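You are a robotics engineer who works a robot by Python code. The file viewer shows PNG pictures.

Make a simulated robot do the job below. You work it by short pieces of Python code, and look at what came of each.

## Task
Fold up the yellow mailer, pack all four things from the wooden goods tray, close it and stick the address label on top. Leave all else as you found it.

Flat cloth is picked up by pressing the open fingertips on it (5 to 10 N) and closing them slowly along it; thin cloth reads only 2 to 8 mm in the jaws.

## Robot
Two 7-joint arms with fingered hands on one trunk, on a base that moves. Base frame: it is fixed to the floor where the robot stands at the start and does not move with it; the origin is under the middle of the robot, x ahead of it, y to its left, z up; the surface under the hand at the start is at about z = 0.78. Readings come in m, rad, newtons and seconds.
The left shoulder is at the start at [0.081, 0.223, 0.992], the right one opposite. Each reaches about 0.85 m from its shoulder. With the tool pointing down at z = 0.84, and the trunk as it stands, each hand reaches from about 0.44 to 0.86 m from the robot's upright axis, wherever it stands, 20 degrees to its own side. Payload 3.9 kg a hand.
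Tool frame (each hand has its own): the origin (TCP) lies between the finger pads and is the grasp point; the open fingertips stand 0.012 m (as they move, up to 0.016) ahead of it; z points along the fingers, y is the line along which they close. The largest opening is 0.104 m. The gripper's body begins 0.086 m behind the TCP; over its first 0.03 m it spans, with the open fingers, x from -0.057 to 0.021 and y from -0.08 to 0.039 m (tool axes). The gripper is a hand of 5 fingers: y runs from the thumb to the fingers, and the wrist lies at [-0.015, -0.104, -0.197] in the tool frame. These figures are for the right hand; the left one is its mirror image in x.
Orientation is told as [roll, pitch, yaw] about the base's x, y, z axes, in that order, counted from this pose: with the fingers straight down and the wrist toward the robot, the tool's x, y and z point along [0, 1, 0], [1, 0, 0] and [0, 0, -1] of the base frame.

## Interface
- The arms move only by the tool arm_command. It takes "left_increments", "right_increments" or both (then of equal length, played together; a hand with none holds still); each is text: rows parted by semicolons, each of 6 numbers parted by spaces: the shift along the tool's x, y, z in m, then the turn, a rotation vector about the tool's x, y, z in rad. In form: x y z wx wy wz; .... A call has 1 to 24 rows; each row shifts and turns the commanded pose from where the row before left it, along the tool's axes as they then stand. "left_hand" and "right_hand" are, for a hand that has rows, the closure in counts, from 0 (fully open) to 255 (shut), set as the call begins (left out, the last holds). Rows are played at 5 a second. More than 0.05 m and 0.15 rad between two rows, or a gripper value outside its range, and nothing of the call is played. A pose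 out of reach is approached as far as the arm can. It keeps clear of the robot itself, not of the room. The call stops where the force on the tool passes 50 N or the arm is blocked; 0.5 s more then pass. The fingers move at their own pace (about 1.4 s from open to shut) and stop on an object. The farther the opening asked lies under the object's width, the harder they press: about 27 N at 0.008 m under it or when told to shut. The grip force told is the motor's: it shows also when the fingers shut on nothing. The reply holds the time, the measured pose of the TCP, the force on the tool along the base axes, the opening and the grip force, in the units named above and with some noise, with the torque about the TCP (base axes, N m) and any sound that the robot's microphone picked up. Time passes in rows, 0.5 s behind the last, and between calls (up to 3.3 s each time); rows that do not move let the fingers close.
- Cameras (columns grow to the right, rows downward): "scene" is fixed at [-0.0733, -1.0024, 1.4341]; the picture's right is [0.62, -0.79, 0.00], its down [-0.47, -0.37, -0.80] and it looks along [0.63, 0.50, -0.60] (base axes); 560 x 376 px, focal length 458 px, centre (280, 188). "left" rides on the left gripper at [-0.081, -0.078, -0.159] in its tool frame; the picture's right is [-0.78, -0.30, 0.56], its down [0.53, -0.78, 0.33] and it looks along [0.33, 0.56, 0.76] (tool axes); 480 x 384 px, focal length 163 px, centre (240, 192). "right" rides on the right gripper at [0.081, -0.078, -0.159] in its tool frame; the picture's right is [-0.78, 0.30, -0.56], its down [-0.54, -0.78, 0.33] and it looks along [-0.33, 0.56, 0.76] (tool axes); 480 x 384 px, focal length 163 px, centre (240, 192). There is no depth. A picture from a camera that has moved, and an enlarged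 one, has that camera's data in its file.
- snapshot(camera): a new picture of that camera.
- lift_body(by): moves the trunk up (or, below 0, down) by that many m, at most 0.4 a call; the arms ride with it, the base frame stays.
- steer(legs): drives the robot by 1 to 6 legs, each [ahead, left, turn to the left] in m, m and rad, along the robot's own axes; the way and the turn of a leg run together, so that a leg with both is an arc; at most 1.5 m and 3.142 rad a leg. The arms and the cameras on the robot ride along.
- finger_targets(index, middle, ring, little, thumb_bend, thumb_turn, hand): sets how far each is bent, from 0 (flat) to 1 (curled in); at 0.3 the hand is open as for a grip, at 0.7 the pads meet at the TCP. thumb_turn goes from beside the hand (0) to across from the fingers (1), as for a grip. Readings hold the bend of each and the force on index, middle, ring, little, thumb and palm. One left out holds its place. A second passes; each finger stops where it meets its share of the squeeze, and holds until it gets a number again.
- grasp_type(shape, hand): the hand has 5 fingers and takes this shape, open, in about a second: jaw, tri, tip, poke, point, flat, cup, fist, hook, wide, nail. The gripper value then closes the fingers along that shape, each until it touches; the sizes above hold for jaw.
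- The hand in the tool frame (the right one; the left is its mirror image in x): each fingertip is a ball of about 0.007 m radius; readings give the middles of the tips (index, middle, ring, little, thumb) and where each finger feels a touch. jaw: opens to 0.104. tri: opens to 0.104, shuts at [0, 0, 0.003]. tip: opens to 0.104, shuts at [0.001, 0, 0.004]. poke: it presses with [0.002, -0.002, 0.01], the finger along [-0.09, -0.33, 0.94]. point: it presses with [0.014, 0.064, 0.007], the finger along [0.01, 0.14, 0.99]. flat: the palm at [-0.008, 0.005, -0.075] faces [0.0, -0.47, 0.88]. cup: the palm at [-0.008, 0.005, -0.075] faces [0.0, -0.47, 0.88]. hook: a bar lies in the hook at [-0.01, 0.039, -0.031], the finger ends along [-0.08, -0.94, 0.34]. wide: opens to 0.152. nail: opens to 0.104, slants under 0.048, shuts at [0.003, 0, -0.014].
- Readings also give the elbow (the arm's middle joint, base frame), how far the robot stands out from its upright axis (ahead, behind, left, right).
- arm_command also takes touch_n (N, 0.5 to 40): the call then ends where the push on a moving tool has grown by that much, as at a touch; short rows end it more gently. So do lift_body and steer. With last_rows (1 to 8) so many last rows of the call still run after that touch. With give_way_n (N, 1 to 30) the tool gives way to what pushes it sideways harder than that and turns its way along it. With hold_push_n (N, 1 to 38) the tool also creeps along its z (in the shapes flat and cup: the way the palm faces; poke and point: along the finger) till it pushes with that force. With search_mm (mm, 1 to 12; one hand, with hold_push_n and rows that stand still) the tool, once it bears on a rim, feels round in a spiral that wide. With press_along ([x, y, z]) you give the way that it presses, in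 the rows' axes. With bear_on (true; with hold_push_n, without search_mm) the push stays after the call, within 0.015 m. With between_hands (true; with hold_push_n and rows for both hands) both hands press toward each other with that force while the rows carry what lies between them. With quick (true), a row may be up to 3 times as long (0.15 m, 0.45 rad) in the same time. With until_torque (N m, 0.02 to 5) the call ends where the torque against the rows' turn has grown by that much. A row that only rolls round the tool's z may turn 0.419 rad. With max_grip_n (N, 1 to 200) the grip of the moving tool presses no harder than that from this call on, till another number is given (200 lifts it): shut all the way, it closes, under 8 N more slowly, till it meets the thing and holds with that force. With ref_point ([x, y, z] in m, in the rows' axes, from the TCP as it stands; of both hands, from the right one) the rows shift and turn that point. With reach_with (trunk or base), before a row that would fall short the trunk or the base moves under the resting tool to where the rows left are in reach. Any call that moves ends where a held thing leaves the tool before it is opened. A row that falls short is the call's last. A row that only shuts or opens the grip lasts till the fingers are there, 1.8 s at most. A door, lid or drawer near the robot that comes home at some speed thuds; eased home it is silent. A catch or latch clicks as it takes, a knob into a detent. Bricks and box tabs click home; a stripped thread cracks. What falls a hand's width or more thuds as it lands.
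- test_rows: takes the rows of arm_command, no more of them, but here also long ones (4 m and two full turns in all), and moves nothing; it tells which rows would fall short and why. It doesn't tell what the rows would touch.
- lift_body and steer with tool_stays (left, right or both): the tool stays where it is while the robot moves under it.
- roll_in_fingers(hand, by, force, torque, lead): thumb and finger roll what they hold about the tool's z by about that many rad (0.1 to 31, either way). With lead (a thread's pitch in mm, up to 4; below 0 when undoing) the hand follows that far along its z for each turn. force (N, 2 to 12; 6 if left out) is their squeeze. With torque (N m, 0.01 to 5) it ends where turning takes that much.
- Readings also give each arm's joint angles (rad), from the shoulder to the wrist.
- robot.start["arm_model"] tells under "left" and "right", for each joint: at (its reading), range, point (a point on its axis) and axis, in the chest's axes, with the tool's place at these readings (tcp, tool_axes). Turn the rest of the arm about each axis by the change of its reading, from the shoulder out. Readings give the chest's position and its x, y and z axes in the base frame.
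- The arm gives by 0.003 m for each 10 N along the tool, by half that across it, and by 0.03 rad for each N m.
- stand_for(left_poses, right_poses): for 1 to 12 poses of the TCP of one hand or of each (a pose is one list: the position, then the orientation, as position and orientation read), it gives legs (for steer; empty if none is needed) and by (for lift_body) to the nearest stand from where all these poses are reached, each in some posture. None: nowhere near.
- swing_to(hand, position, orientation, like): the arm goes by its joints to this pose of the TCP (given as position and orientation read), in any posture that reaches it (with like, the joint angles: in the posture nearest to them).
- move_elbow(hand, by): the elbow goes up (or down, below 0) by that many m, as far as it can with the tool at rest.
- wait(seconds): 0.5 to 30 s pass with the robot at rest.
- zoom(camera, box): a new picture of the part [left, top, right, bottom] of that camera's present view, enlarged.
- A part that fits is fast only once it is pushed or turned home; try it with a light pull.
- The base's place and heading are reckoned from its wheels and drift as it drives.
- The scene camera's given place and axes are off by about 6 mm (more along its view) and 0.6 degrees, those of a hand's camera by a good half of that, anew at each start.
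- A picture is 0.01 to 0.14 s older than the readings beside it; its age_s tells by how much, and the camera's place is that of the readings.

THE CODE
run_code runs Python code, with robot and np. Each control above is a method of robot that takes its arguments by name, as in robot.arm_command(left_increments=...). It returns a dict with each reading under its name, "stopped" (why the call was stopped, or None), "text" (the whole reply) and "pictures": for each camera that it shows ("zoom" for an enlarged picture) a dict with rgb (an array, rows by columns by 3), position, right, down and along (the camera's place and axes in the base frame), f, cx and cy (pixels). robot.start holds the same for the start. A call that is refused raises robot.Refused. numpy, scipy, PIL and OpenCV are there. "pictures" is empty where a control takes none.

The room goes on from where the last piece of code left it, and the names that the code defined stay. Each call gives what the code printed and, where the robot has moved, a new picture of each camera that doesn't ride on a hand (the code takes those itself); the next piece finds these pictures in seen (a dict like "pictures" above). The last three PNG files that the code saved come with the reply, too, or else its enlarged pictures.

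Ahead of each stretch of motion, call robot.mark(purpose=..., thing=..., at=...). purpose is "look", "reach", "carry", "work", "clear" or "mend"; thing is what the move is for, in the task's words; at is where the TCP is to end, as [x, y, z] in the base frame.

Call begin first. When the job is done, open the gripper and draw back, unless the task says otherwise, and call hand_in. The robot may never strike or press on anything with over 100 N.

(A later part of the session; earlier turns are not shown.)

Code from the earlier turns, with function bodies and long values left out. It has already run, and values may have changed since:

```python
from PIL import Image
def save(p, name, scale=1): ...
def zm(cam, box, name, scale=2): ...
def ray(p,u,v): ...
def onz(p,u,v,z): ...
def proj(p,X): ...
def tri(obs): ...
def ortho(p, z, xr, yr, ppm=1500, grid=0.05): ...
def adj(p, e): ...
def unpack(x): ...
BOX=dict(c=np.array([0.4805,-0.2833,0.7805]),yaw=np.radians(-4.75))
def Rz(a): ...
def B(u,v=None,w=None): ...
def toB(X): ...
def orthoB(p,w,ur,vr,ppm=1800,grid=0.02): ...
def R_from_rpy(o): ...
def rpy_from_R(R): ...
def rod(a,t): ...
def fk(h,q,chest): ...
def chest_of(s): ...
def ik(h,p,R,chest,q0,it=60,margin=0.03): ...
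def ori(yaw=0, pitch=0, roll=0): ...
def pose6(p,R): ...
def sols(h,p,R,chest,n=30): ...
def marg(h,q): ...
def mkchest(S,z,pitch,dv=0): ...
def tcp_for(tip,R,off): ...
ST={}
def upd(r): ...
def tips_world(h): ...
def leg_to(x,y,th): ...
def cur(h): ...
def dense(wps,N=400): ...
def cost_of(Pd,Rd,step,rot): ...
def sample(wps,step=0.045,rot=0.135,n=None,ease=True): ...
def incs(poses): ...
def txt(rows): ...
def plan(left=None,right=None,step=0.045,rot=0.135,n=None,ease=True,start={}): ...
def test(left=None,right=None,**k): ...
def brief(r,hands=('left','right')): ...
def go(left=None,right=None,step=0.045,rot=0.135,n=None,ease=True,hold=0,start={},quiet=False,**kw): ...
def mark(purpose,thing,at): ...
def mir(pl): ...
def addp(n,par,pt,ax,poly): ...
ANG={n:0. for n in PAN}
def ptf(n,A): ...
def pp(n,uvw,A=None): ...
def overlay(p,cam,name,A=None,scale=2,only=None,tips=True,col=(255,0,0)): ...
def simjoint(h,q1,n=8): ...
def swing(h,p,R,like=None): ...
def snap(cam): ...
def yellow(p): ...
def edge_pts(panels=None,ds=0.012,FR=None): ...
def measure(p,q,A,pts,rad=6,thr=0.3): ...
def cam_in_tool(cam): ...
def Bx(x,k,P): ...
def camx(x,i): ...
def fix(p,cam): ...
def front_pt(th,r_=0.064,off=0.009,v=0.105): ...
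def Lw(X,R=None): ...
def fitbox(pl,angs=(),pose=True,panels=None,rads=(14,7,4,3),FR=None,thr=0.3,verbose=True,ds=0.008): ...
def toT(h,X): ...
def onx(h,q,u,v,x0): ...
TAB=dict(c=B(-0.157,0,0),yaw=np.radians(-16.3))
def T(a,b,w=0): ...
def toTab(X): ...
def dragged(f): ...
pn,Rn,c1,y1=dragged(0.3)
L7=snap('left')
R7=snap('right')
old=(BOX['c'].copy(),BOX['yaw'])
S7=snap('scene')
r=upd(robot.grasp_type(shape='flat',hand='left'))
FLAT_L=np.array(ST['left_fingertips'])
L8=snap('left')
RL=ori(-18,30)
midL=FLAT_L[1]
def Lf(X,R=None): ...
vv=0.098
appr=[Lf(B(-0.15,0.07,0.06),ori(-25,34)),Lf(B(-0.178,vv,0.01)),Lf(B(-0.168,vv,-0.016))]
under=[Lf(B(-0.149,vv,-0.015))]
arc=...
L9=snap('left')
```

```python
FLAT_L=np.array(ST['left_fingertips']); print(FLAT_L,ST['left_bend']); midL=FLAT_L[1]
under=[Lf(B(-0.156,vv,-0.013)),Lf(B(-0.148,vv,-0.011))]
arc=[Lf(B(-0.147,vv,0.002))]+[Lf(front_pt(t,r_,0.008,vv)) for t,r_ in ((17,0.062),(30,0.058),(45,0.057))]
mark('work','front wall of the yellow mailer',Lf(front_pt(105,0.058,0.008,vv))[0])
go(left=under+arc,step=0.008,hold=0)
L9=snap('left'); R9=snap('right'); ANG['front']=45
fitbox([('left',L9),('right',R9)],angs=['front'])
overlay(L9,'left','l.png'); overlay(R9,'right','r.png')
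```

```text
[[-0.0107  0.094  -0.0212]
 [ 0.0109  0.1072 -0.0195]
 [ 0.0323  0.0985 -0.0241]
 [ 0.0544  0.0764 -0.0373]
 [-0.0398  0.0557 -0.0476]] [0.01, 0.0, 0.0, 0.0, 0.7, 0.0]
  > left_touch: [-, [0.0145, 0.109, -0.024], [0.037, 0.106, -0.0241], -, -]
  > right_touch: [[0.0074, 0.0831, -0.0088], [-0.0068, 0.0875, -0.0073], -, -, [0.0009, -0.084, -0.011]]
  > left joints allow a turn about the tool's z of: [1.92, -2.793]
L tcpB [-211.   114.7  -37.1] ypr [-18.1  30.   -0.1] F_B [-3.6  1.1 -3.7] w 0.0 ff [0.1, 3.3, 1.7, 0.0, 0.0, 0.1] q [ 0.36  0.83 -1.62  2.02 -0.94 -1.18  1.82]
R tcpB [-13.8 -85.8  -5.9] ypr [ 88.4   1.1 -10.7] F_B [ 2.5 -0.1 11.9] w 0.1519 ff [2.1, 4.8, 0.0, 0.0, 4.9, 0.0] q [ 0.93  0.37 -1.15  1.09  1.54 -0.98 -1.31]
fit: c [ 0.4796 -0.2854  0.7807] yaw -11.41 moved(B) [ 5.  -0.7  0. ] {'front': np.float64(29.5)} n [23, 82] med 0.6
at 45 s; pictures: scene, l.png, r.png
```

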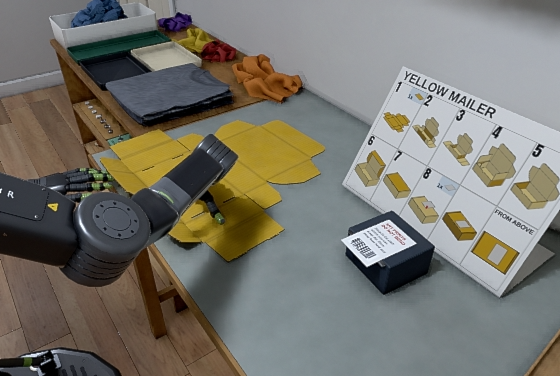

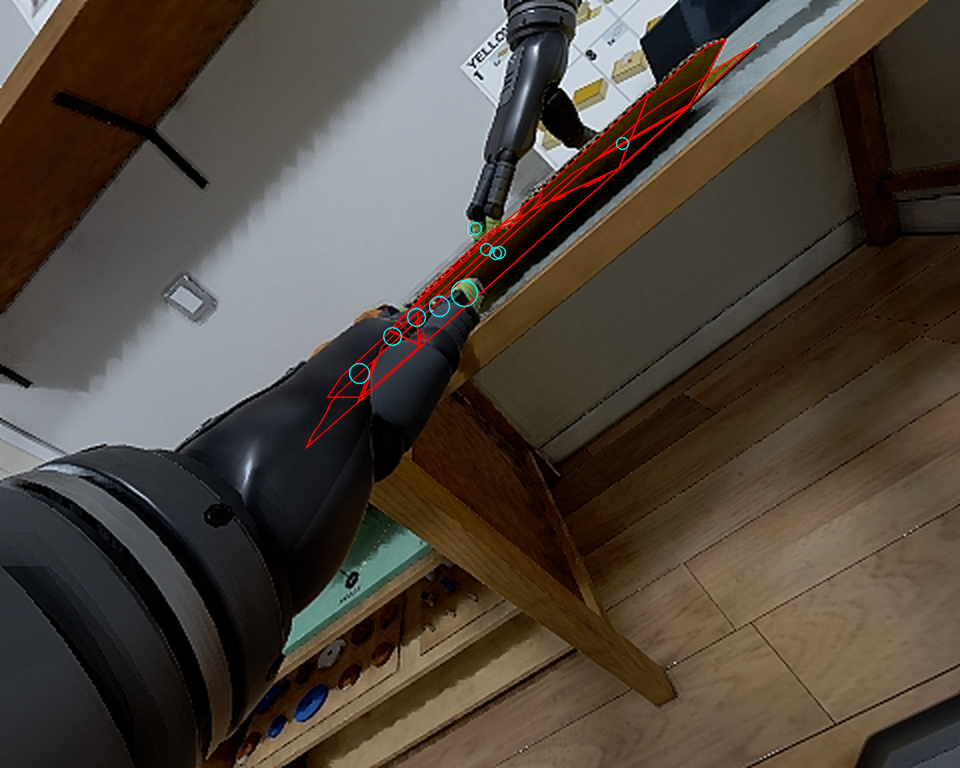

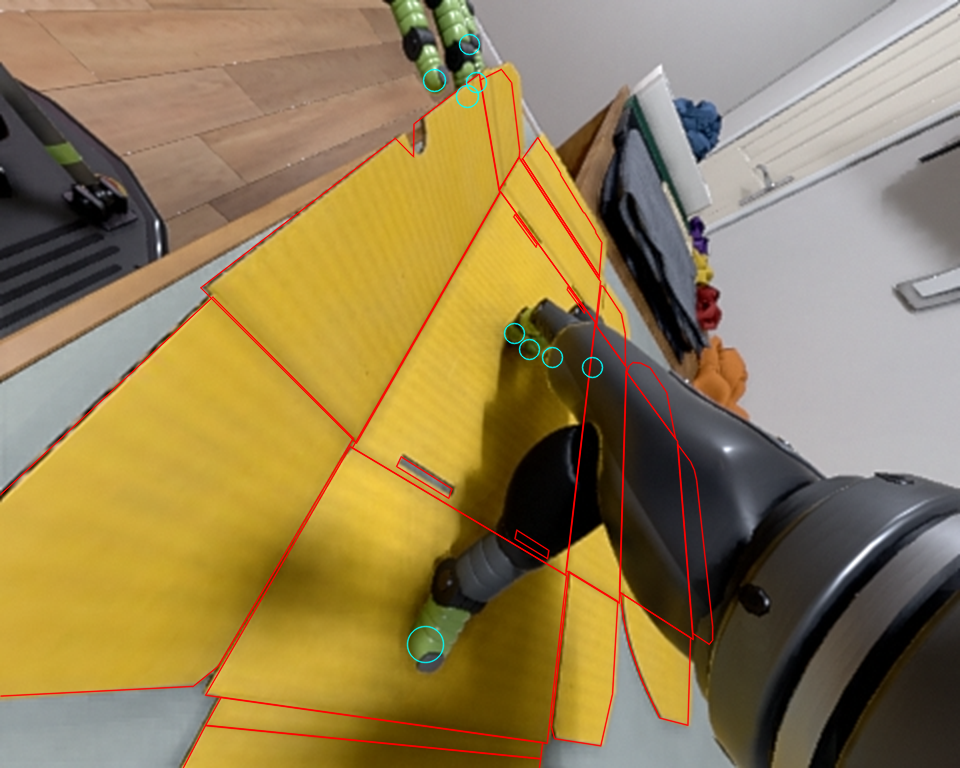

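```python
mark('work','front wall of the yellow mailer',cur('right')[0])
r=upd(robot.arm_command(right_increments=txt([np.zeros(6)]*4),hold_push_n=24,bear_on=True)); brief(r)
print(toB(tips_world('right')),toB(tips_world('left')))
RL=ori(-16,30)
arc=[Lf(front_pt(t,r_,0.009,v_)) for t,r_,v_ in ((38,0.060,0.07),(48,0.060,0.04),(65,0.060,0.03))]
test(left=arc+[Lf(front_pt(110,0.06,0.009,0.03))])
go(left=arc,step=0.010,hold=3)
L9=snap('left'); R9=snap('right'); ANG['front']=60
fitbox([('left',L9),('right',R9)],angs=['front'])
overlay(L9,'left','l.png'); overlay(R9,'right','r.png')
```

```text
> left_mean force: [-1.2, 1.65, -5.0]
  > left_touch: [-, [0.0148, 0.1131, -0.0177], [0.0363, 0.1061, -0.0235], -, -]
  > right_mean force: [-0.01, -0.76, 20.66]
  > right_touch: [[0.0089, 0.0846, -0.0098], [-0.0065, 0.0871, -0.0068], -, -, [0.0014, -0.0852, -0.0113]]
  > right joints allow a turn about the tool's z of: [2.618, -0.873]
L tcpB [-220.5  106.8  -37.6] ypr [-16.   29.7  -0.2] F_B [-2.3  0.9 -5.1] w 0.0 ff [0.0, 3.9, 1.2, 0.0, 0.0, 0.0] q [ 0.36  0.82 -1.61  2.02 -0.92 -1.18  1.81]
R tcpB [-14.9 -84.6  -6.9] ypr [ 90.3   1.2 -10.9] F_B [-2.2 -1.5 23.1] w 0.1515 ff [5.2, 6.4, 0.0, 0.1, 11.5, 0.0] q [ 0.93  0.36 -1.15  1.08  1.54 -0.97 -1.32]
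[[-0.0249 -0.0022  0.0077]
 [-0.0073 -0.0021  0.0109]
 [ 0.0085  0.0003  0.0169]
 [ 0.0219 -0.0066  0.0408]
 [-0.0173 -0.1703  0.0081]] [[-0.155   0.0772  0.0275]
 [-0.138   0.0934  0.0287]
 [-0.1419  0.1177  0.0322]
 [-0.1605  0.148   0.0312]
 [-0.2076  0.062   0.0315]]
4 rows: every row is in reach
left fingertips at the last pose, as now bent (base frame): [[0.401, -0.258, 0.839], [0.421, -0.244, 0.842], [0.422, -0.22, 0.845], [0.41, -0.188, 0.844], [0.346, -0.262, 0.842]]
  > left_mean force: [-2.97, 1.58, -2.11]
  > left_touch: [-, [0.0138, 0.1159, -0.0213], -, -, -]
  > right_mean force: [-2.63, -0.63, 23.23]
  > right_touch: [[0.007, 0.0833, -0.0103], [-0.0069, 0.0877, -0.0066], -, -, [0.0006, -0.0851, -0.0122]]
  > left joints allow a turn about the tool's z of: [1.92, -2.269]
L tcpB [-194.    41.1  -14.6] ypr [-16.4  30.8   0.4] F_B [-4.   0.9 -1.1] w 0.0 ff [0.1, 4.9, 0.0, 0.1, 0.0, 0.0] q [ 0.43  0.64 -1.58  2.   -0.81 -1.24  1.65]
R tcpB [-14.9 -84.4  -7. ] ypr [ 90.3   1.2 -10.9] F_B [-1.3 -1.1 23.6] w 0.1521 ff [2.2, 9.0, 0.1, 0.0, 12.0, 0.1] q [ 0.93  0.36 -1.15  1.07  1.54 -0.97 -1.32]
fit: c [ 0.4816 -0.2863  0.7807] yaw -11.47 moved(B) [ 2.1 -0.4  0. ] {'front': np.float64(67.3)} n [44, 99] med 0.52
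at 49 s; pictures: scene, l.png, r.png
```

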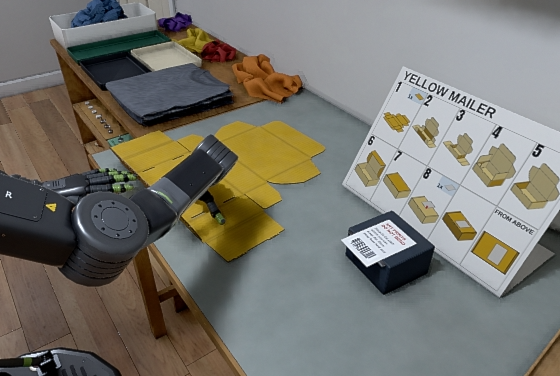

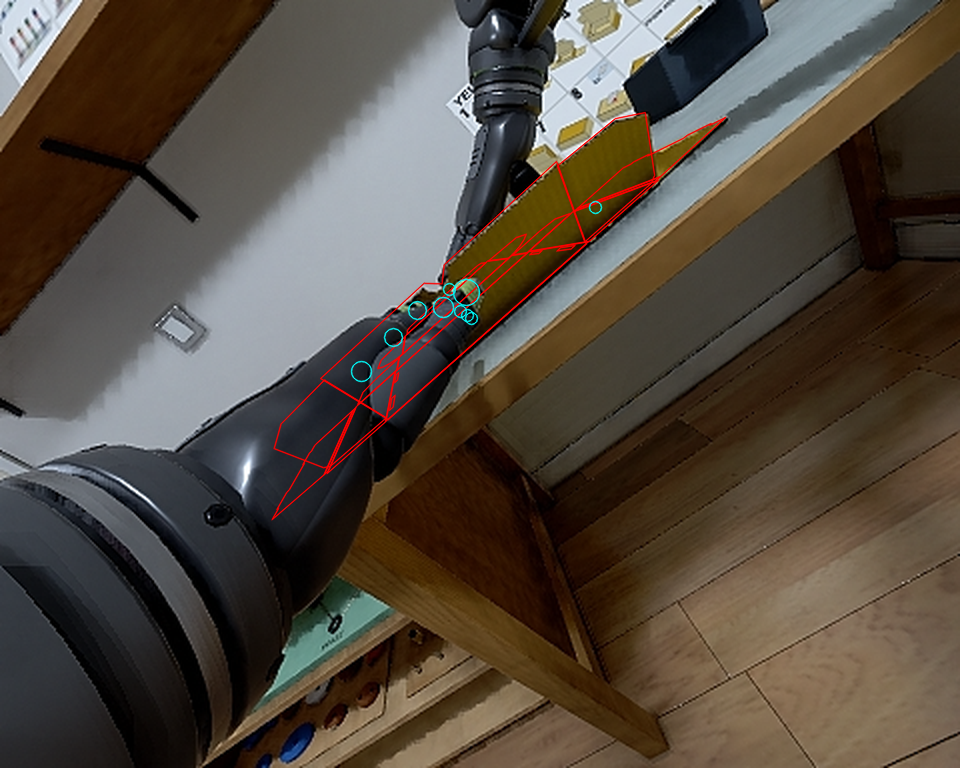

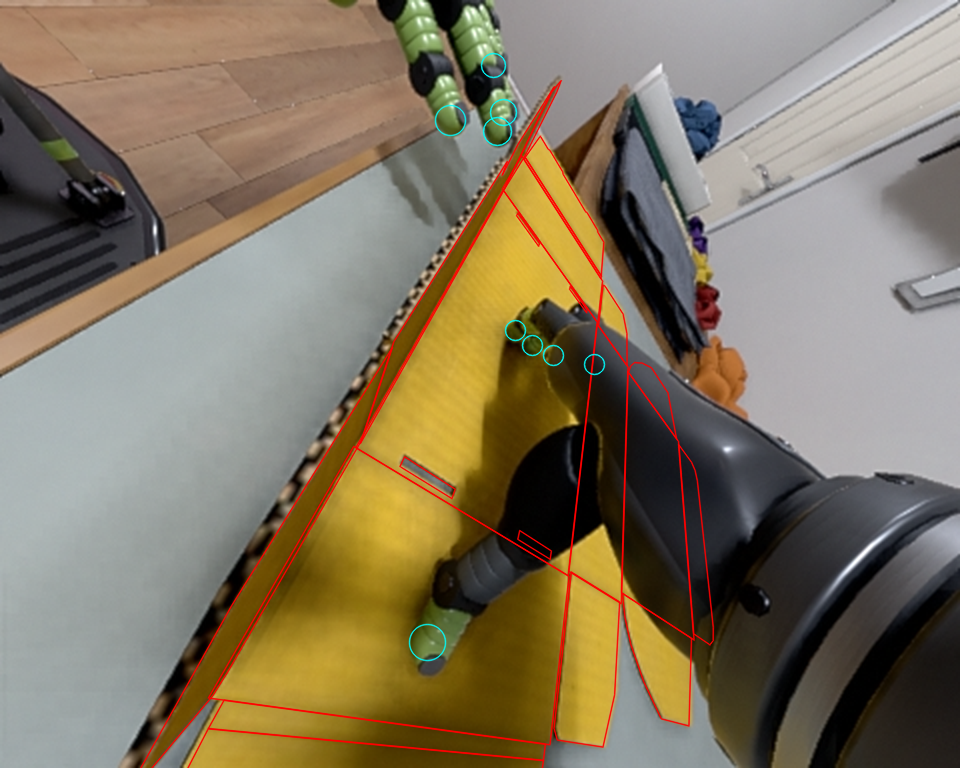

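```python
arc=[Lf(front_pt(t,0.058,0.008,0.03)) for t in (80,95,108)]
mark('work','front wall of the yellow mailer',arc[-1][0])
go(left=arc,step=0.012,hold=2)
L9=snap('left'); R9=snap('right'); ANG['front']=105
fitbox([('left',L9),('right',R9)],angs=['front'],pose=False)
overlay(R9,'right','r0.png')
back=[Lf(front_pt(80,0.060,0.009,0.03))]
mark('clear','front wall of the yellow mailer',back[-1][0])
go(left=back,step=0.012,hold=2)
L9=snap('left'); R9=snap('right'); ANG['front']=85
fitbox([('left',L9),('right',R9)],angs=['front'],pose=False)
overlay(L9,'left','l.png'); overlay(R9,'right','r.png')
```

```text
> left_mean force: [-3.17, -0.57, 1.55]
  > left_touch: [-, [0.0141, 0.1156, -0.0193], -, -, -]
  > right_mean force: [-2.2, -0.06, 22.94]
  > right_touch: [[0.0087, 0.0843, -0.0101], [-0.0078, 0.0879, -0.0074], -, -, [0.0011, -0.0852, -0.0121]]
  > left joints allow a turn about the tool's z of: [1.92, -2.269]
L tcpB [-152.8   41.6  -10. ] ypr [-16.1  30.5   0.1] F_B [-2.8 -1.4  1.7] w 0.0 ff [0.1, 3.4, 0.1, 0.0, 0.0, 0.0] q [ 0.51  0.64 -1.54  1.95 -0.7  -1.17  1.64]
R tcpB [-16.9 -84.   -6.9] ypr [ 90.3   1.3 -11.1] F_B [-1.7  0.2 23.2] w 0.1521 ff [3.9, 7.4, 0.1, 0.1, 11.9, 0.0] q [ 0.93  0.36 -1.15  1.08  1.54 -0.97 -1.32]
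fit: c [ 0.4816 -0.2863  0.7807] yaw -11.47 moved(B) [0. 0. 0.] {'front': np.float64(105.7)} n [43, 81] med 0.4
  > left_mean force: [-2.14, 0.67, -0.06]
  > left_touch: [-, [0.0151, 0.1116, -0.0159], -, -, -]
  > right_mean force: [-2.06, -0.29, 23.32]
  > right_touch: [[0.0079, 0.0856, -0.0092], [-0.0068, 0.0879, -0.0062], -, -, [0.0012, -0.0857, -0.0128]]
  > left joints allow a turn about the tool's z of: [1.92, -2.269]
L tcpB [-179.6   45.   -13.4] ypr [-15.4  29.3  -0.2] F_B [-2.4  0.1 -1.2] w 0.0 ff [0.0, 2.4, 0.1, 0.1, 0.1, 0.0] q [ 0.46  0.65 -1.55  1.99 -0.74 -1.22  1.64]
R tcpB [-16.8 -84.1  -6.8] ypr [ 90.4   1.4 -10.9] F_B [-2.8 -1.6 22.2] w 0.1515 ff [5.3, 6.0, 0.1, 0.1, 11.5, 0.0] q [ 0.93  0.36 -1.15  1.08  1.55 -0.98 -1.32]
fit: c [ 0.4816 -0.2863  0.7807] yaw -11.47 moved(B) [0. 0. 0.] {'front': np.float64(77.9)} n [45, 102] med 0.59
at 53 s; pictures: scene, r0.png, l.png, r.png
```

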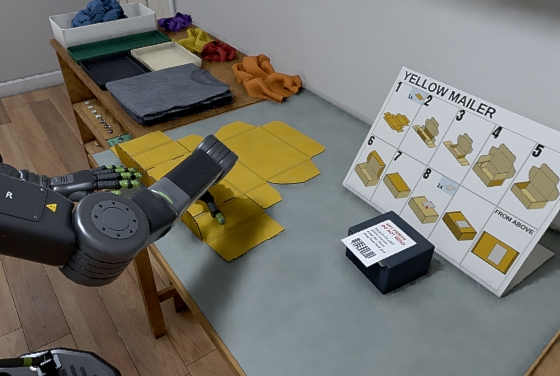

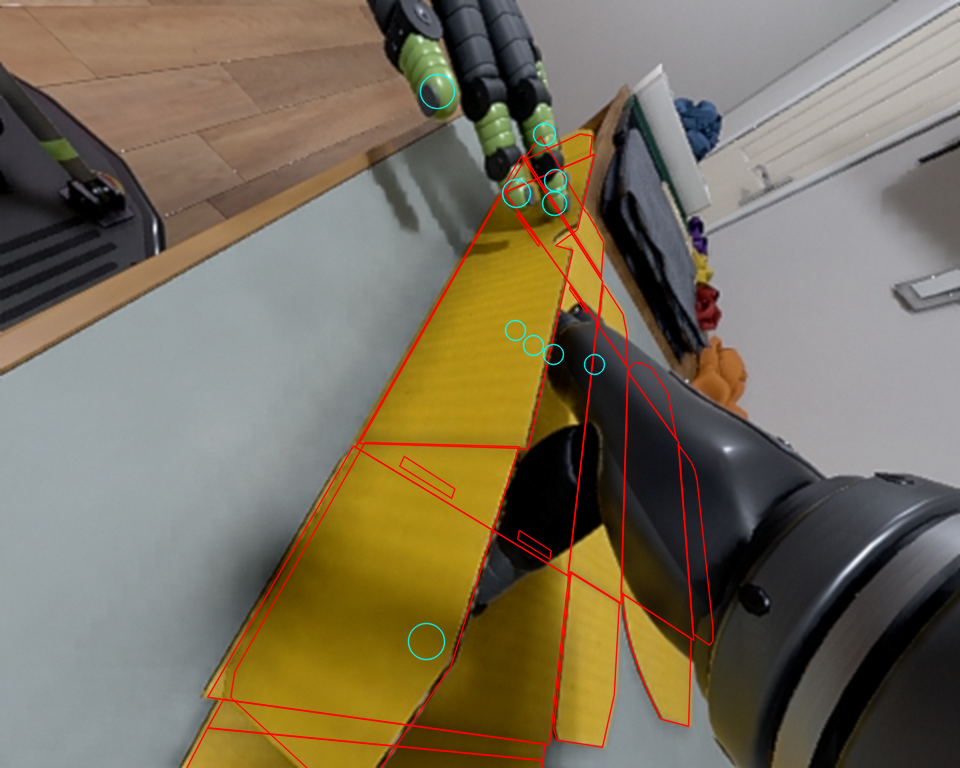

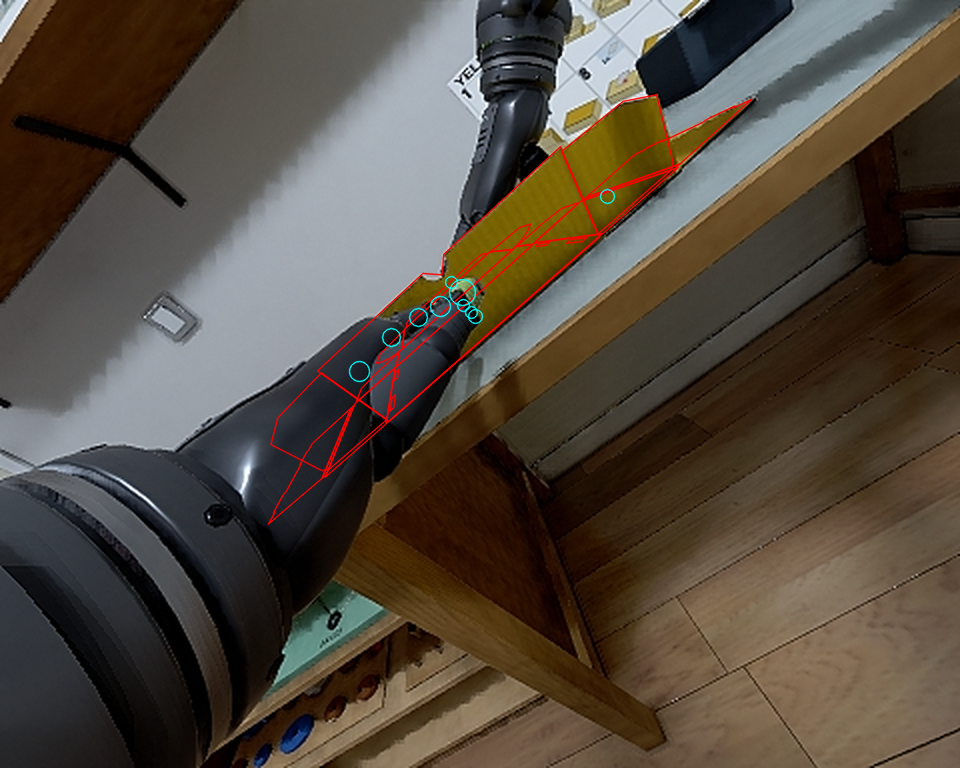

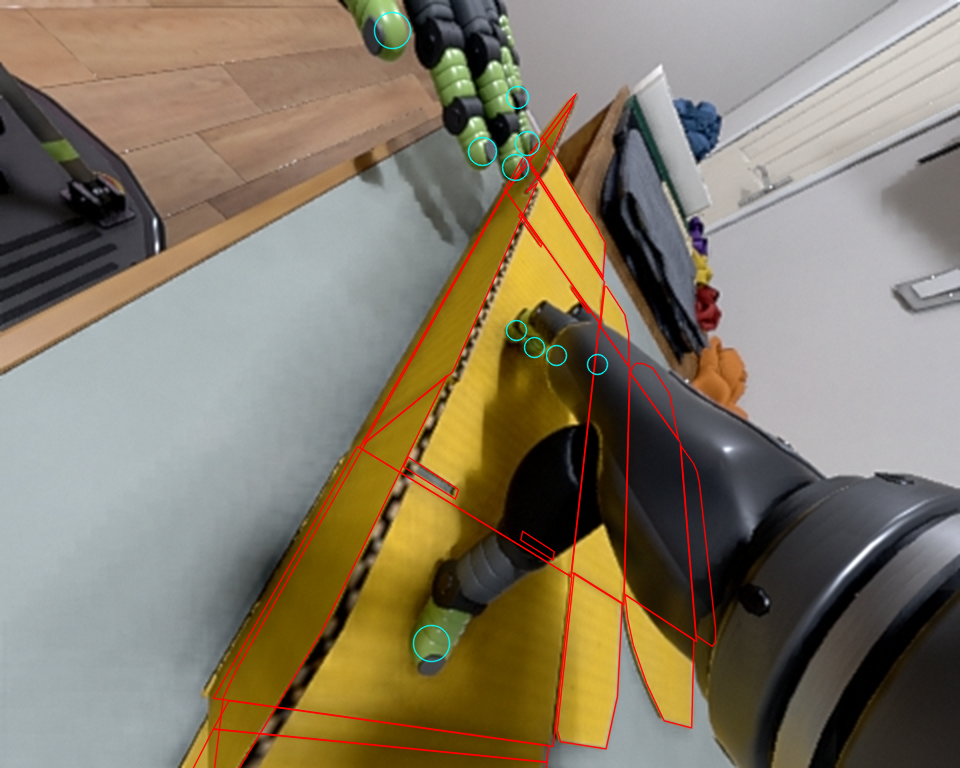

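```python
back=[Lf(front_pt(55,0.062,0.009,0.03)),Lf(front_pt(35,0.064,0.010,0.03))]
mark('clear','front wall of the yellow mailer',back[-1][0])
go(left=back,step=0.014,hold=2)
L9=snap('left'); R9=snap('right'); 
for a0 in (40,55):
    ANG['front']=a0; fitbox([('left',L9),('right',R9)],angs=['front'],pose=False)
overlay(L9,'left','l.png'); overlay(R9,'right','r.png')
```

```text
> left_mean force: [-0.2, 0.03, 0.11]
  > right_mean force: [-2.1, -0.05, 22.97]
  > right_touch: [[0.0067, 0.0822, -0.0093], [-0.0075, 0.0875, -0.0053], -, -, [0.0006, -0.0845, -0.0124]]
  > left joints allow a turn about the tool's z of: [2.094, -2.094]
L tcpB [-218.8   41.7  -42.9] ypr [-16.   29.9   0.3] F_B [-1.  -0.1 -0.1] w 0.0 ff [0.0, 0.1, 0.0, 0.0, 0.0, 0.0] q [ 0.37  0.62 -1.61  1.94 -0.87 -1.24  1.71]
R tcpB [-16.8 -84.1  -6.7] ypr [ 90.4   1.4 -11.1] F_B [-2.8 -1.7 23. ] w 0.1509 ff [4.1, 8.0, 0.0, 0.0, 11.4, 0.0] q [ 0.93  0.36 -1.14  1.07  1.55 -0.97 -1.33]
fit: c [ 0.4816 -0.2863  0.7807] yaw -11.47 moved(B) [0. 0. 0.] {'front': np.float64(51.9)} n [46, 110] med 0.72
fit: c [ 0.4816 -0.2863  0.7807] yaw -11.47 moved(B) [0. 0. 0.] {'front': np.float64(51.9)} n [46, 110] med 0.72
at 55 s; pictures: scene, l.png, r.png
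```

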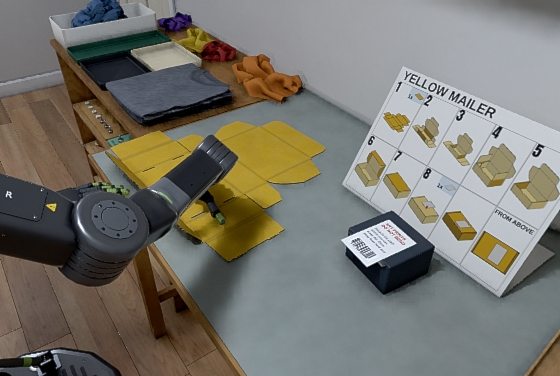

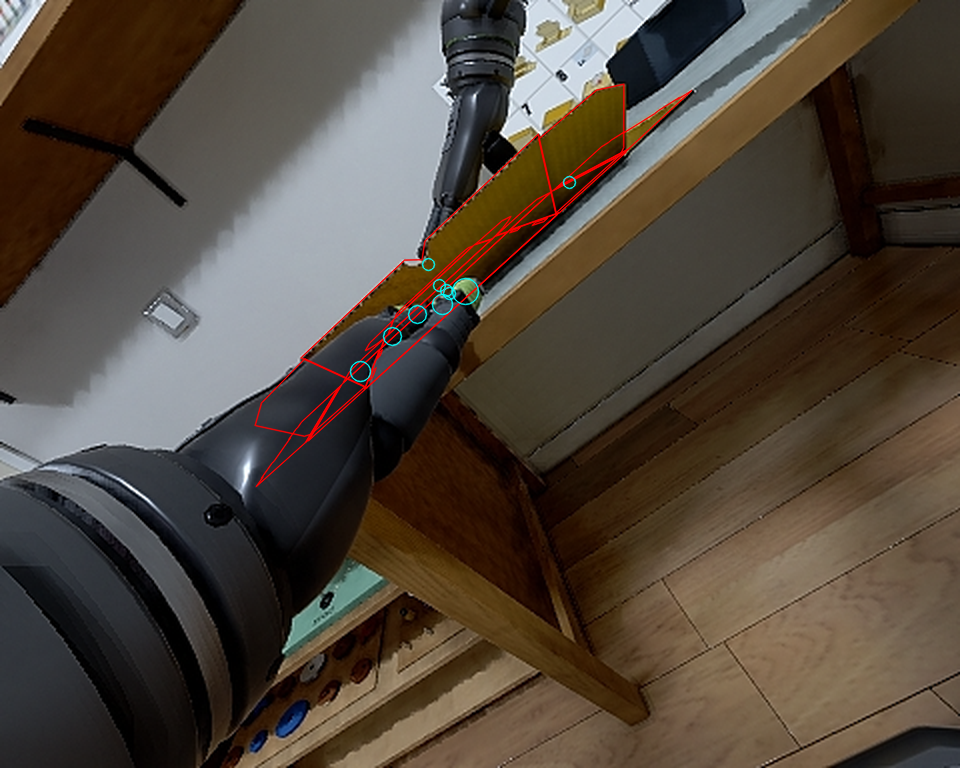

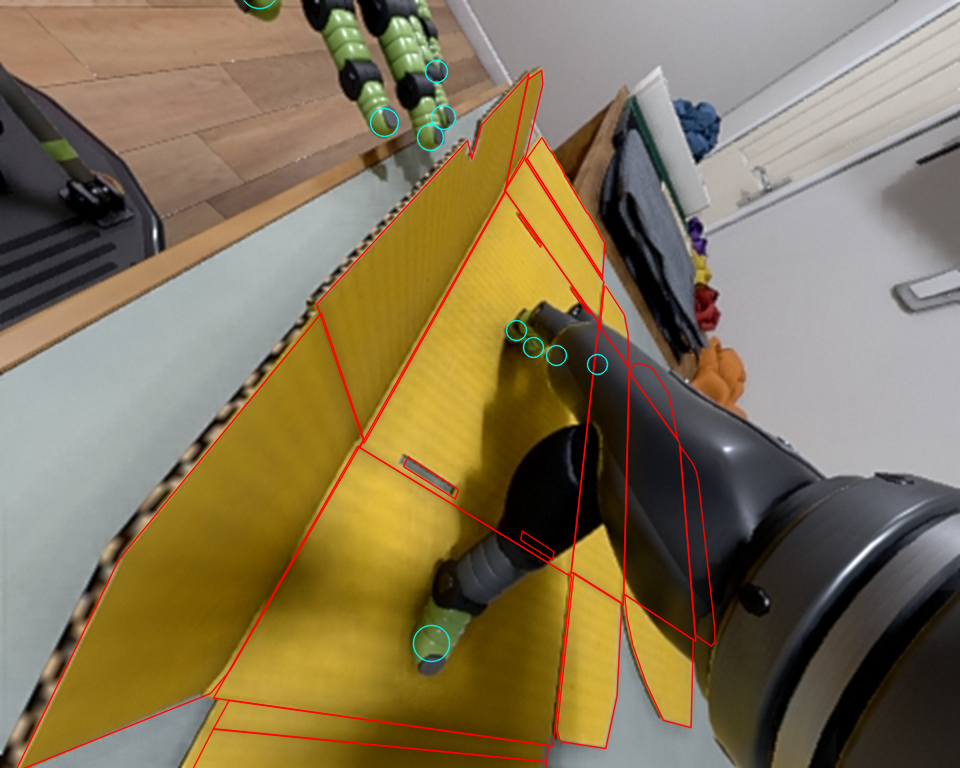

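```python
p,R=cur('right'); Rh=ori(90,0.8,-10); idx=np.array([0.0064,0.083,-0.0135])
ph=tcp_for(B(0.035,0.015,0.0135),Rh,idx)
mark('work','base of the yellow mailer',ph)
# the commanded pose lies about 5 mm under the measured one while it bears
go(right=[(p+[0,0,0.016],R),(ph+[0,0,0.012],Rh),(ph,Rh)],step=0.02,start={'right':(p+R[:,2]*0.005,R)},quiet=True)
r=upd(robot.arm_command(right_increments=txt([np.zeros(6)]*4),hold_push_n=22,bear_on=True)); brief(r,('right',))
print(toB(tips_world('right')))
L9=snap('left'); R9=snap('right'); fitbox([('left',L9),('right',R9)],angs=['front'],rads=(6,4,3))
RL=ori(-16,30)
arc=[Lf(front_pt(t,0.058,0.008,0.03),ori(-16,pt)) for t,pt in ((55,30),(75,30),(95,29),(115,26),(135,22),(152,18))]
test(left=arc)
```

```text
> left_mean force: [0.19, -0.05, 0.18]
  > right_mean force: [-3.95, -1.86, 17.32]
  > right_touch: [[0.0093, 0.0835, -0.0099], [-0.0075, 0.0895, -0.0071], -, -, [0.0012, -0.0857, -0.0113]]
  > right joints allow a turn about the tool's z of: [2.793, 0.0]
R tcpB [ 44.2 -70.5  -7.4] ypr [90.4  0.8 -9.8] F_B [-4.8 -3.1 20.8] w 0.152 ff [3.6, 7.6, 0.0, 0.0, 10.4, 0.0] q [ 1.07  0.06 -1.06  0.47  1.62 -1.06 -1.63]
[[ 0.0335  0.0118  0.0077]
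 [ 0.0515  0.0148  0.0096]
 [ 0.0679  0.0145  0.0154]
 [ 0.0818  0.0078  0.0391]
 [ 0.0422 -0.1558  0.0073]]
fit: c [ 0.4801 -0.2856  0.7807] yaw -11.44 moved(B) [-1.6  0.3  0. ] {'front': np.float64(48.6)} n [49, 64] med 0.38
4 rows: every row is in reach
left fingertips at the last pose, as now bent (base frame): [[0.433, -0.263, 0.814], [0.454, -0.249, 0.817], [0.456, -0.225, 0.818], [0.443, -0.194, 0.823], [0.381, -0.268, 0.827]]
at 58 s; pictures: scene
```

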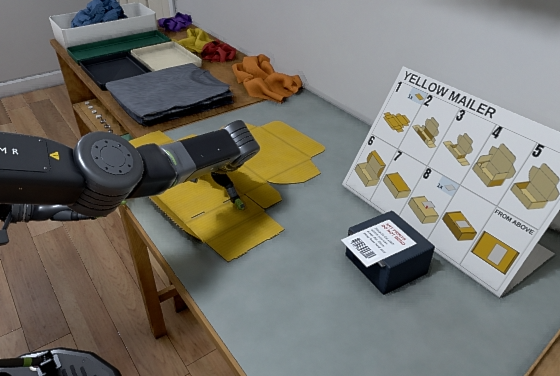

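```python
mark('work','front wall of the yellow mailer',arc[-1][0])
go(left=arc,step=0.016,hold=3)
L9=snap('left'); R9=snap('right'); ANG['front']=148
fitbox([('left',L9),('right',R9)],angs=['front'],pose=False)
print(toB(tips_world('left')))
overlay(L9,'left','l.png'); overlay(R9,'right','r.png')
```

```text
> left_mean force: [-6.93, 2.32, 4.27]
  > left_touch: [-, [0.0107, 0.1093, -0.0163], -, -, -]
  > right_mean force: [-1.36, -1.18, 20.89]
  > right_touch: [[0.0084, 0.085, -0.0092], [-0.0075, 0.0869, -0.0065], -, -, [-0.0006, -0.0844, -0.0115]]
  > left joints allow a turn about the tool's z of: [5.76, -1.92]
L tcpB [-127.9   44.7  -10.6] ypr [-16.3  19.7  -0.2] F_B [-7.   0.4  4.4] w 0.0 ff [0.1, 8.6, 0.0, 0.0, 0.1, 0.0] q [ 0.61  0.64 -1.48  1.95 -0.35 -1.12  1.48]
R tcpB [ 48.7 -69.4  -7.1] ypr [89.7  0.9 -9.9] F_B [ 1.1 -1.3 19.8] w 0.152 ff [4.6, 6.4, 0.0, 0.0, 9.6, 0.0] q [ 1.07  0.05 -1.06  0.45  1.62 -1.06 -1.63]
fit: c [ 0.4801 -0.2856  0.7807] yaw -11.44 moved(B) [0. 0. 0.] {'front': np.float64(136.9)} n [76, 54] med 0.86
[[-0.0538  0.012   0.0407]
 [-0.0347  0.0279  0.0453]
 [-0.0381  0.0533  0.0452]
 [-0.0568  0.0824  0.0491]
 [-0.1041 -0.0035  0.0531]]
at 61 s; pictures: scene, l.png, r.png
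```

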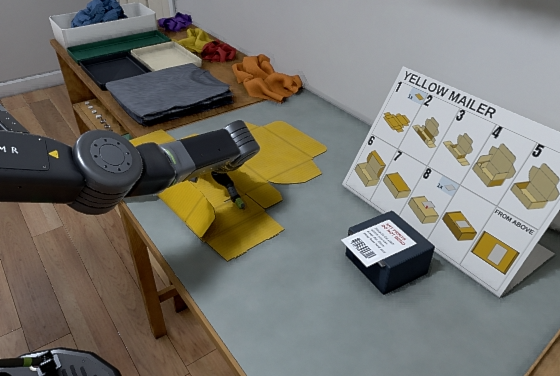

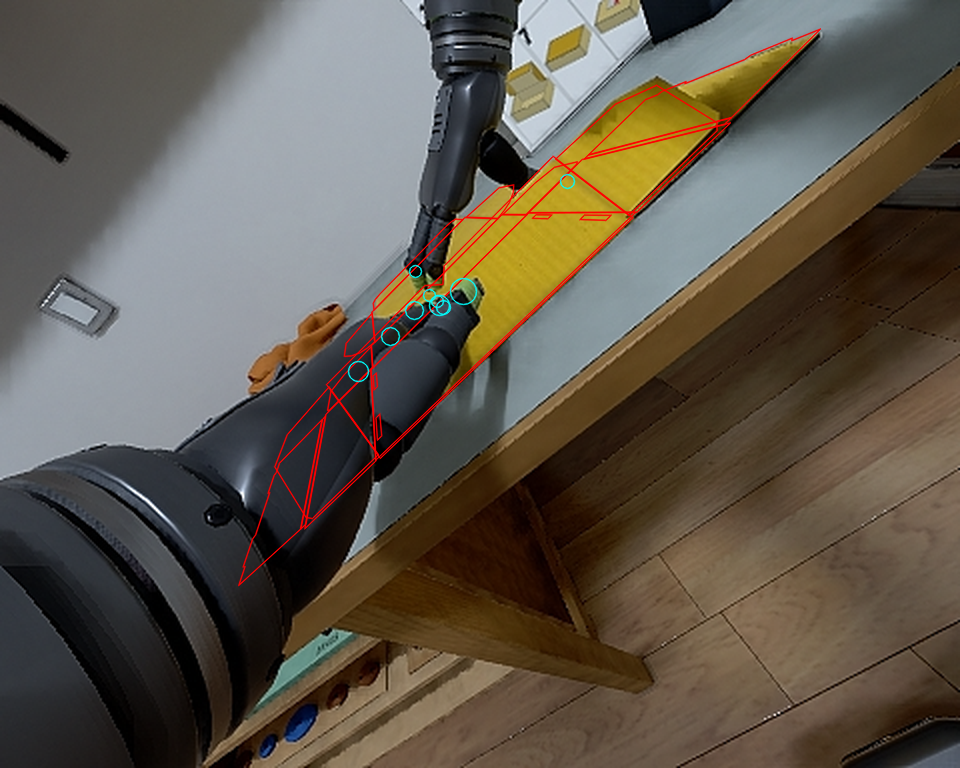

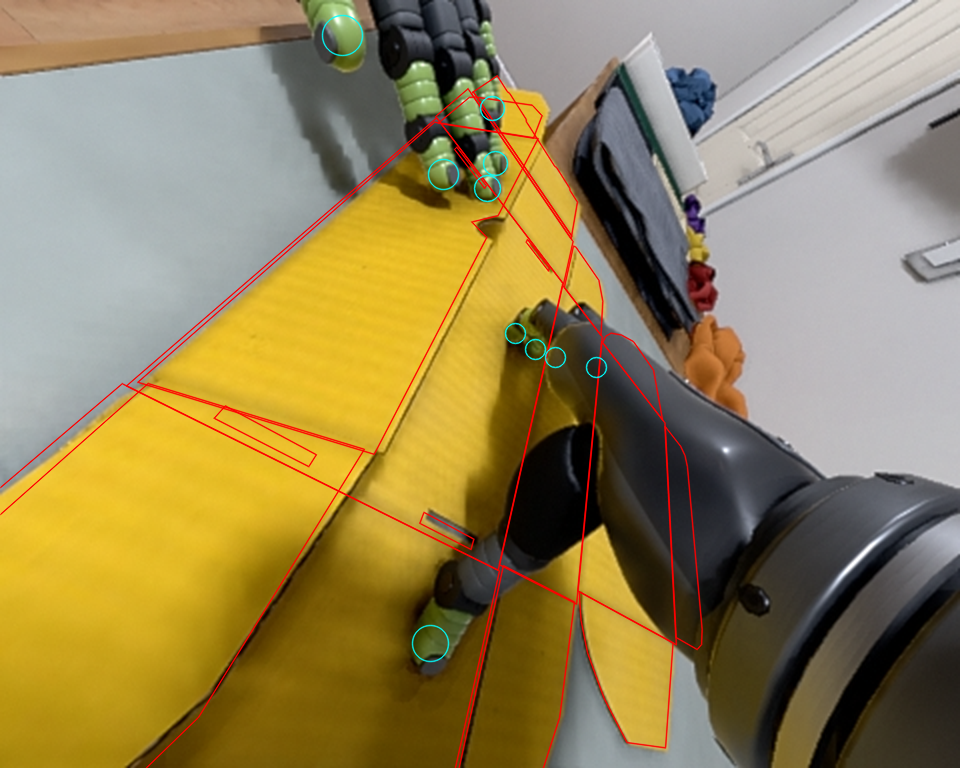

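```python
fitbox([('left',L9),('right',R9)],angs=['front'],rads=(6,4,3))
back=[Lf(front_pt(t,0.060,0.010,0.03),ori(-16,pt)) for t,pt in ((120,20),(90,20),(62,20))]+[Lf(B(-0.135,0.03,0.052),ori(-16,20))]
mark('clear','front wall of the yellow mailer',back[-1][0])
go(left=back,step=0.025,hold=1)
def look(angs=(),pose=True,a0=None,show=True,cams=('left','right'),**k):
    global PIC
    PIC={c:snap(c) for c in cams}
    if a0: ANG.update(a0)
    if angs or pose: fitbox(list(PIC.items()),angs=list(angs),pose=pose,**k)
    if show:
        for c in cams: overlay(PIC[c],c,c[0]+'.png')
look(['front'],a0={'front':75},pose=False)
```

```text
fit: c [ 0.4846 -0.2832  0.7807] yaw -12.61 moved(B) [3.9 3.3 0. ] {'front': np.float64(136.5)} n [75, 66] med 0.58
  > right_touch: [[0.0075, 0.0819, -0.0092], [-0.0066, 0.0875, -0.0063], -, -, [0.0007, -0.0839, -0.0106]]
  > left joints allow a turn about the tool's z of: [1.745, -1.571]
L tcpB [-226.    47.    -4.4] ypr [-15.7  18.2  -0.1] F_B [0.4 0.3 0.4] w 0.0 ff [0.1, 0.0, 0.1, 0.0, 0.0, 0.0] q [ 0.48  0.7  -1.56  2.17 -0.5  -1.31  1.5 ]
R tcpB [ 46.  -70.9  -6.5] ypr [91.   1.2 -9.9] F_B [-1.9 -1.7 22.8] w 0.1516 ff [2.4, 9.9, 0.1, 0.1, 9.9, 0.0] q [ 1.08  0.05 -1.06  0.45  1.62 -1.06 -1.64]
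fit: c [ 0.4846 -0.2832  0.7807] yaw -12.61 moved(B) [0. 0. 0.] {'front': np.float64(70.7)} n [92, 77] med 0.72
at 63 s; pictures: scene, l.png, r.png
```

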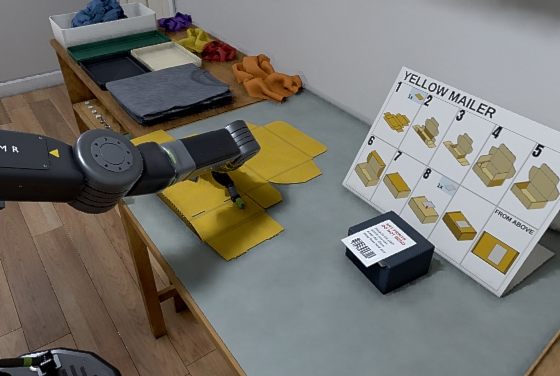

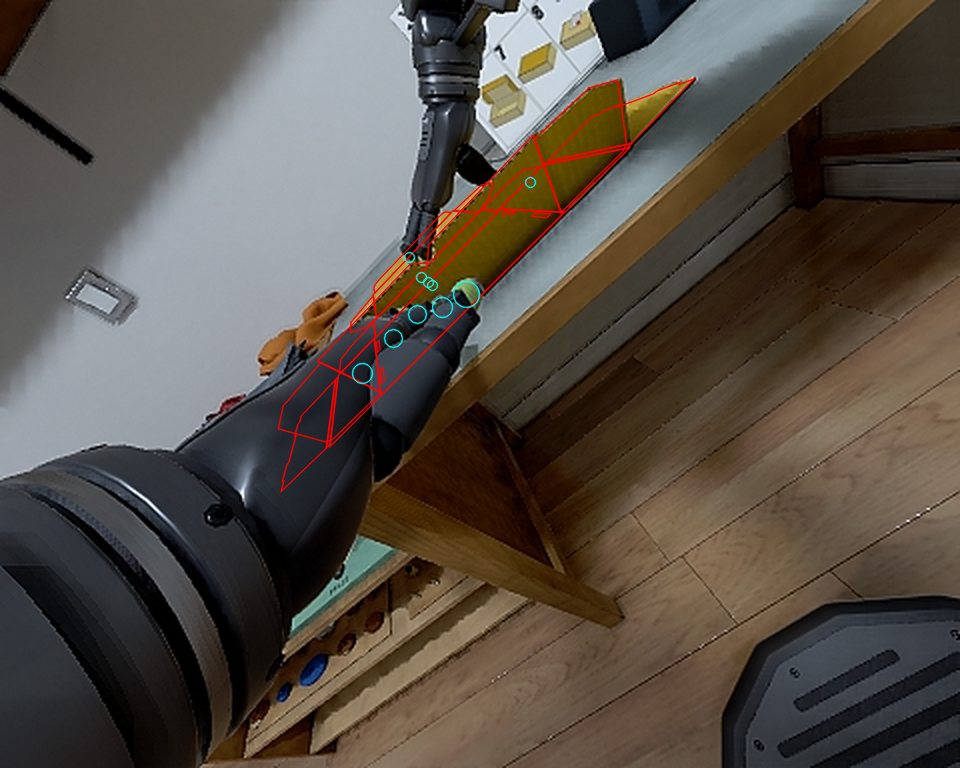

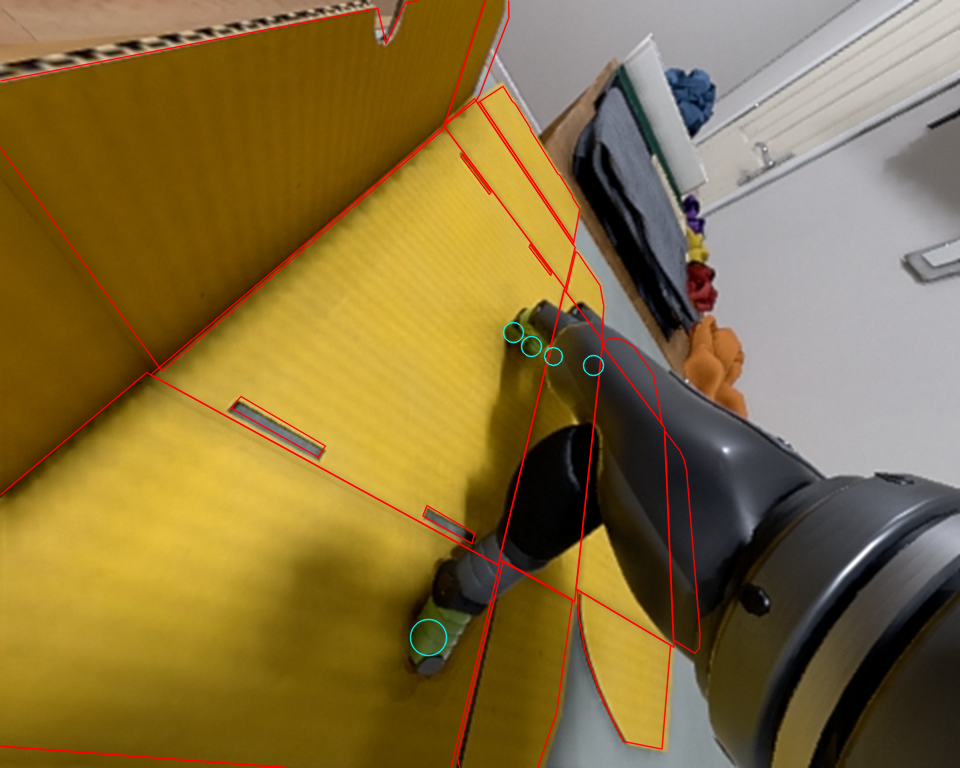

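```python
look(['front'],show=False,rads=(6,4,3))
print('box in table frame',toTab(BOX['c']),'robot',toTab([*ST['robot x, y, heading'][:2],0.78]))
NEW=dict(c=T(0.048,-0.02),yaw=TAB['yaw'])
def inbox(bx,f):
    global BOX
    keep=BOX; BOX=bx
    try: return f()
    finally: BOX=keep
vp=0.04
def pinch_pose(al,lift=0.0,up=0.0,pitch=None):
    R=ori(0,90-al if pitch is None else pitch); a_=np.radians(al)
    return (B(-0.079-0.048*np.cos(a_),vp,0.001+0.048*np.sin(a_)+lift)-R[:,2]*up,R)
pre=pinch_pose(70,up=0.055); pin=pinch_pose(70)
car=inbox(NEW,lambda:[pinch_pose(70,0.085,pitch=12)])
test(left=[pre,pin]+car)
FLAT_R=FLAT_L*[-1,1,1]; midR=FLAT_R[1]
def Rf(X,R): return (tcp_for(X,R,midR),R)
p,R=cur('right')
rin=inbox(NEW,lambda:[Rf(B(0.17,-0.12,0.10),ori(75,10)),Rf(B(0.195,-0.20,0.04),ori(65,17)),Rf(B(0.195,-0.195,0.010),ori(65,17)),Rf(B(0.225,-0.128,0.010),ori(65,17))])
def back_pt(th,r_,v,off=0.009):
    t=np.radians(th); return B(0.079+r_*np.cos(t)+off*np.sin(t),v,0.001+r_*np.sin(t)-off*np.cos(t))
idxR=FLAT_R[0]
rarc=inbox(NEW,lambda:[(tcp_for(back_pt(t,0.135,-0.14),ori(y,pt),idxR),ori(y,pt)) for t,y,pt in ((25,70,25),(50,85,28),(90,95,25),(135,95,20))])
test(right=[(p+[0,0,0.04],R)]+rin+rarc)
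```

```text
fit: c [ 0.4848 -0.2878  0.7807] yaw -11.84 moved(B) [ 1.3 -4.5  0. ] {'front': np.float64(68.3)} n [92, 78] med 0.46
box in table frame [ 0.1557  0.0184 -0.    ] robot [-0.3864 -0.0184 -0.0007]
9 rows: every row is in reach
left fingertips at the last pose, as now bent (base frame): [[0.37, -0.265, 0.951], [0.388, -0.247, 0.953], [0.385, -0.223, 0.955], [0.367, -0.195, 0.963], [0.321, -0.281, 0.969]]
19 rows: right hand would fall short: row 9, 11, 12, 13, 14 (row 9: the arm is stretched; short by 0.011 m and 0.0 rad; another posture of the arm reaches the last pose; with reach_with the robot looks for a place from which the rows are in reach)
right fingertips at the last pose, as now bent (base frame): [[0.322, -0.439, 0.863], [0.339, -0.441, 0.862], [0.356, -0.444, 0.866], [0.371, -0.46, 0.884], [0.298, -0.595, 0.811]]
at 63 s; pictures: scene
```

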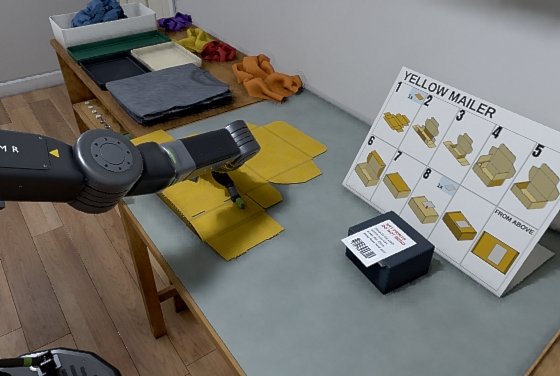

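```python
NEW=dict(c=T(0.066,0.005),yaw=TAB['yaw']-np.radians(11))
car=inbox(NEW,lambda:[pinch_pose(70,0.085,pitch=12)])
test(left=[pre,pin]+car)
rin=inbox(NEW,lambda:[Rf(B(0.17,-0.12,0.10),ori(75,10)),Rf(B(0.195,-0.20,0.04),ori(65,17)),Rf(B(0.195,-0.195,0.010),ori(65,17)),Rf(B(0.225,-0.128,0.010),ori(65,17))])
rarc=inbox(NEW,lambda:[(tcp_for(back_pt(t,0.135,-0.14),ori(y,pt),idxR),ori(y,pt)) for t,y,pt in ((25,70,25),(50,85,28),(90,95,25),(135,95,20))])
test(right=[(p+[0,0,0.04],R)]+rin+rarc)
sh=fk('right',ST['right_joint angles'],chest_of(ST))[2][1]
print([round(float(np.linalg.norm(w[0]+w[1]@[-0.015,-0.104,-0.197]-sh)),3) for w in rin+rarc])
hold=inbox(NEW,lambda:[Lf(B(0.012,0.07,0.10),ori(-50,10)),Lf(B(0.012,0.07,0.009),ori(-70,15))])
test(left=[pre]+inbox(NEW,lambda:[pinch_pose(70,up=0.06)])+hold)
print(inbox(NEW,lambda:toTab(B(np.array([[0.373,-0.105,0],[0.277,-0.173,0],[-0.073,-0.24,0],[-0.079,-0.12,0],[-0.079,0.12,0],[0.073,0.274,0]])))))
print('wrist',[np.round(toTab(w[0]+w[1]@[-0.015,-0.104,-0.197]),2) for w in rin+rarc])
```

```text
9 rows: every row is in reach
left fingertips at the last pose, as now bent (base frame): [[0.4, -0.247, 0.951], [0.421, -0.233, 0.953], [0.423, -0.209, 0.955], [0.41, -0.178, 0.963], [0.349, -0.253, 0.969]]
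19 rows: every row is in reach
right fingertips at the last pose, as now bent (base frame): [[0.32, -0.409, 0.862], [0.337, -0.414, 0.862], [0.352, -0.42, 0.866], [0.365, -0.439, 0.883], [0.267, -0.557, 0.811]]
[0.534, 0.565, 0.579, 0.596, 0.613, 0.627, 0.569, 0.484]
16 rows: every row is in reach
left fingertips at the last pose, as now bent (base frame): [[0.416, -0.203, 0.787], [0.436, -0.219, 0.79], [0.459, -0.212, 0.791], [0.484, -0.19, 0.798], [0.393, -0.157, 0.803]]
[[ 0.4121 -0.1692  0.    ]
 [ 0.3049 -0.2177  0.    ]
 [-0.0515 -0.2167  0.    ]
 [-0.0344 -0.0977  0.    ]
 [ 0.0113  0.1379  0.    ]
 [ 0.1899  0.26    0.    ]]
wrist [array([ 0.11, -0.36,  0.24]), array([ 0.07, -0.44,  0.15]), array([ 0.07, -0.43,  0.12]), array([ 0.12, -0.37,  0.12]), array([ 0.13, -0.4 ,  0.13]), array([ 0.16, -0.42,  0.16]), array([ 0.12, -0.4 ,  0.21]), array([ 0.03, -0.38,  0.2 ])]
at 63 s; pictures: scene
```

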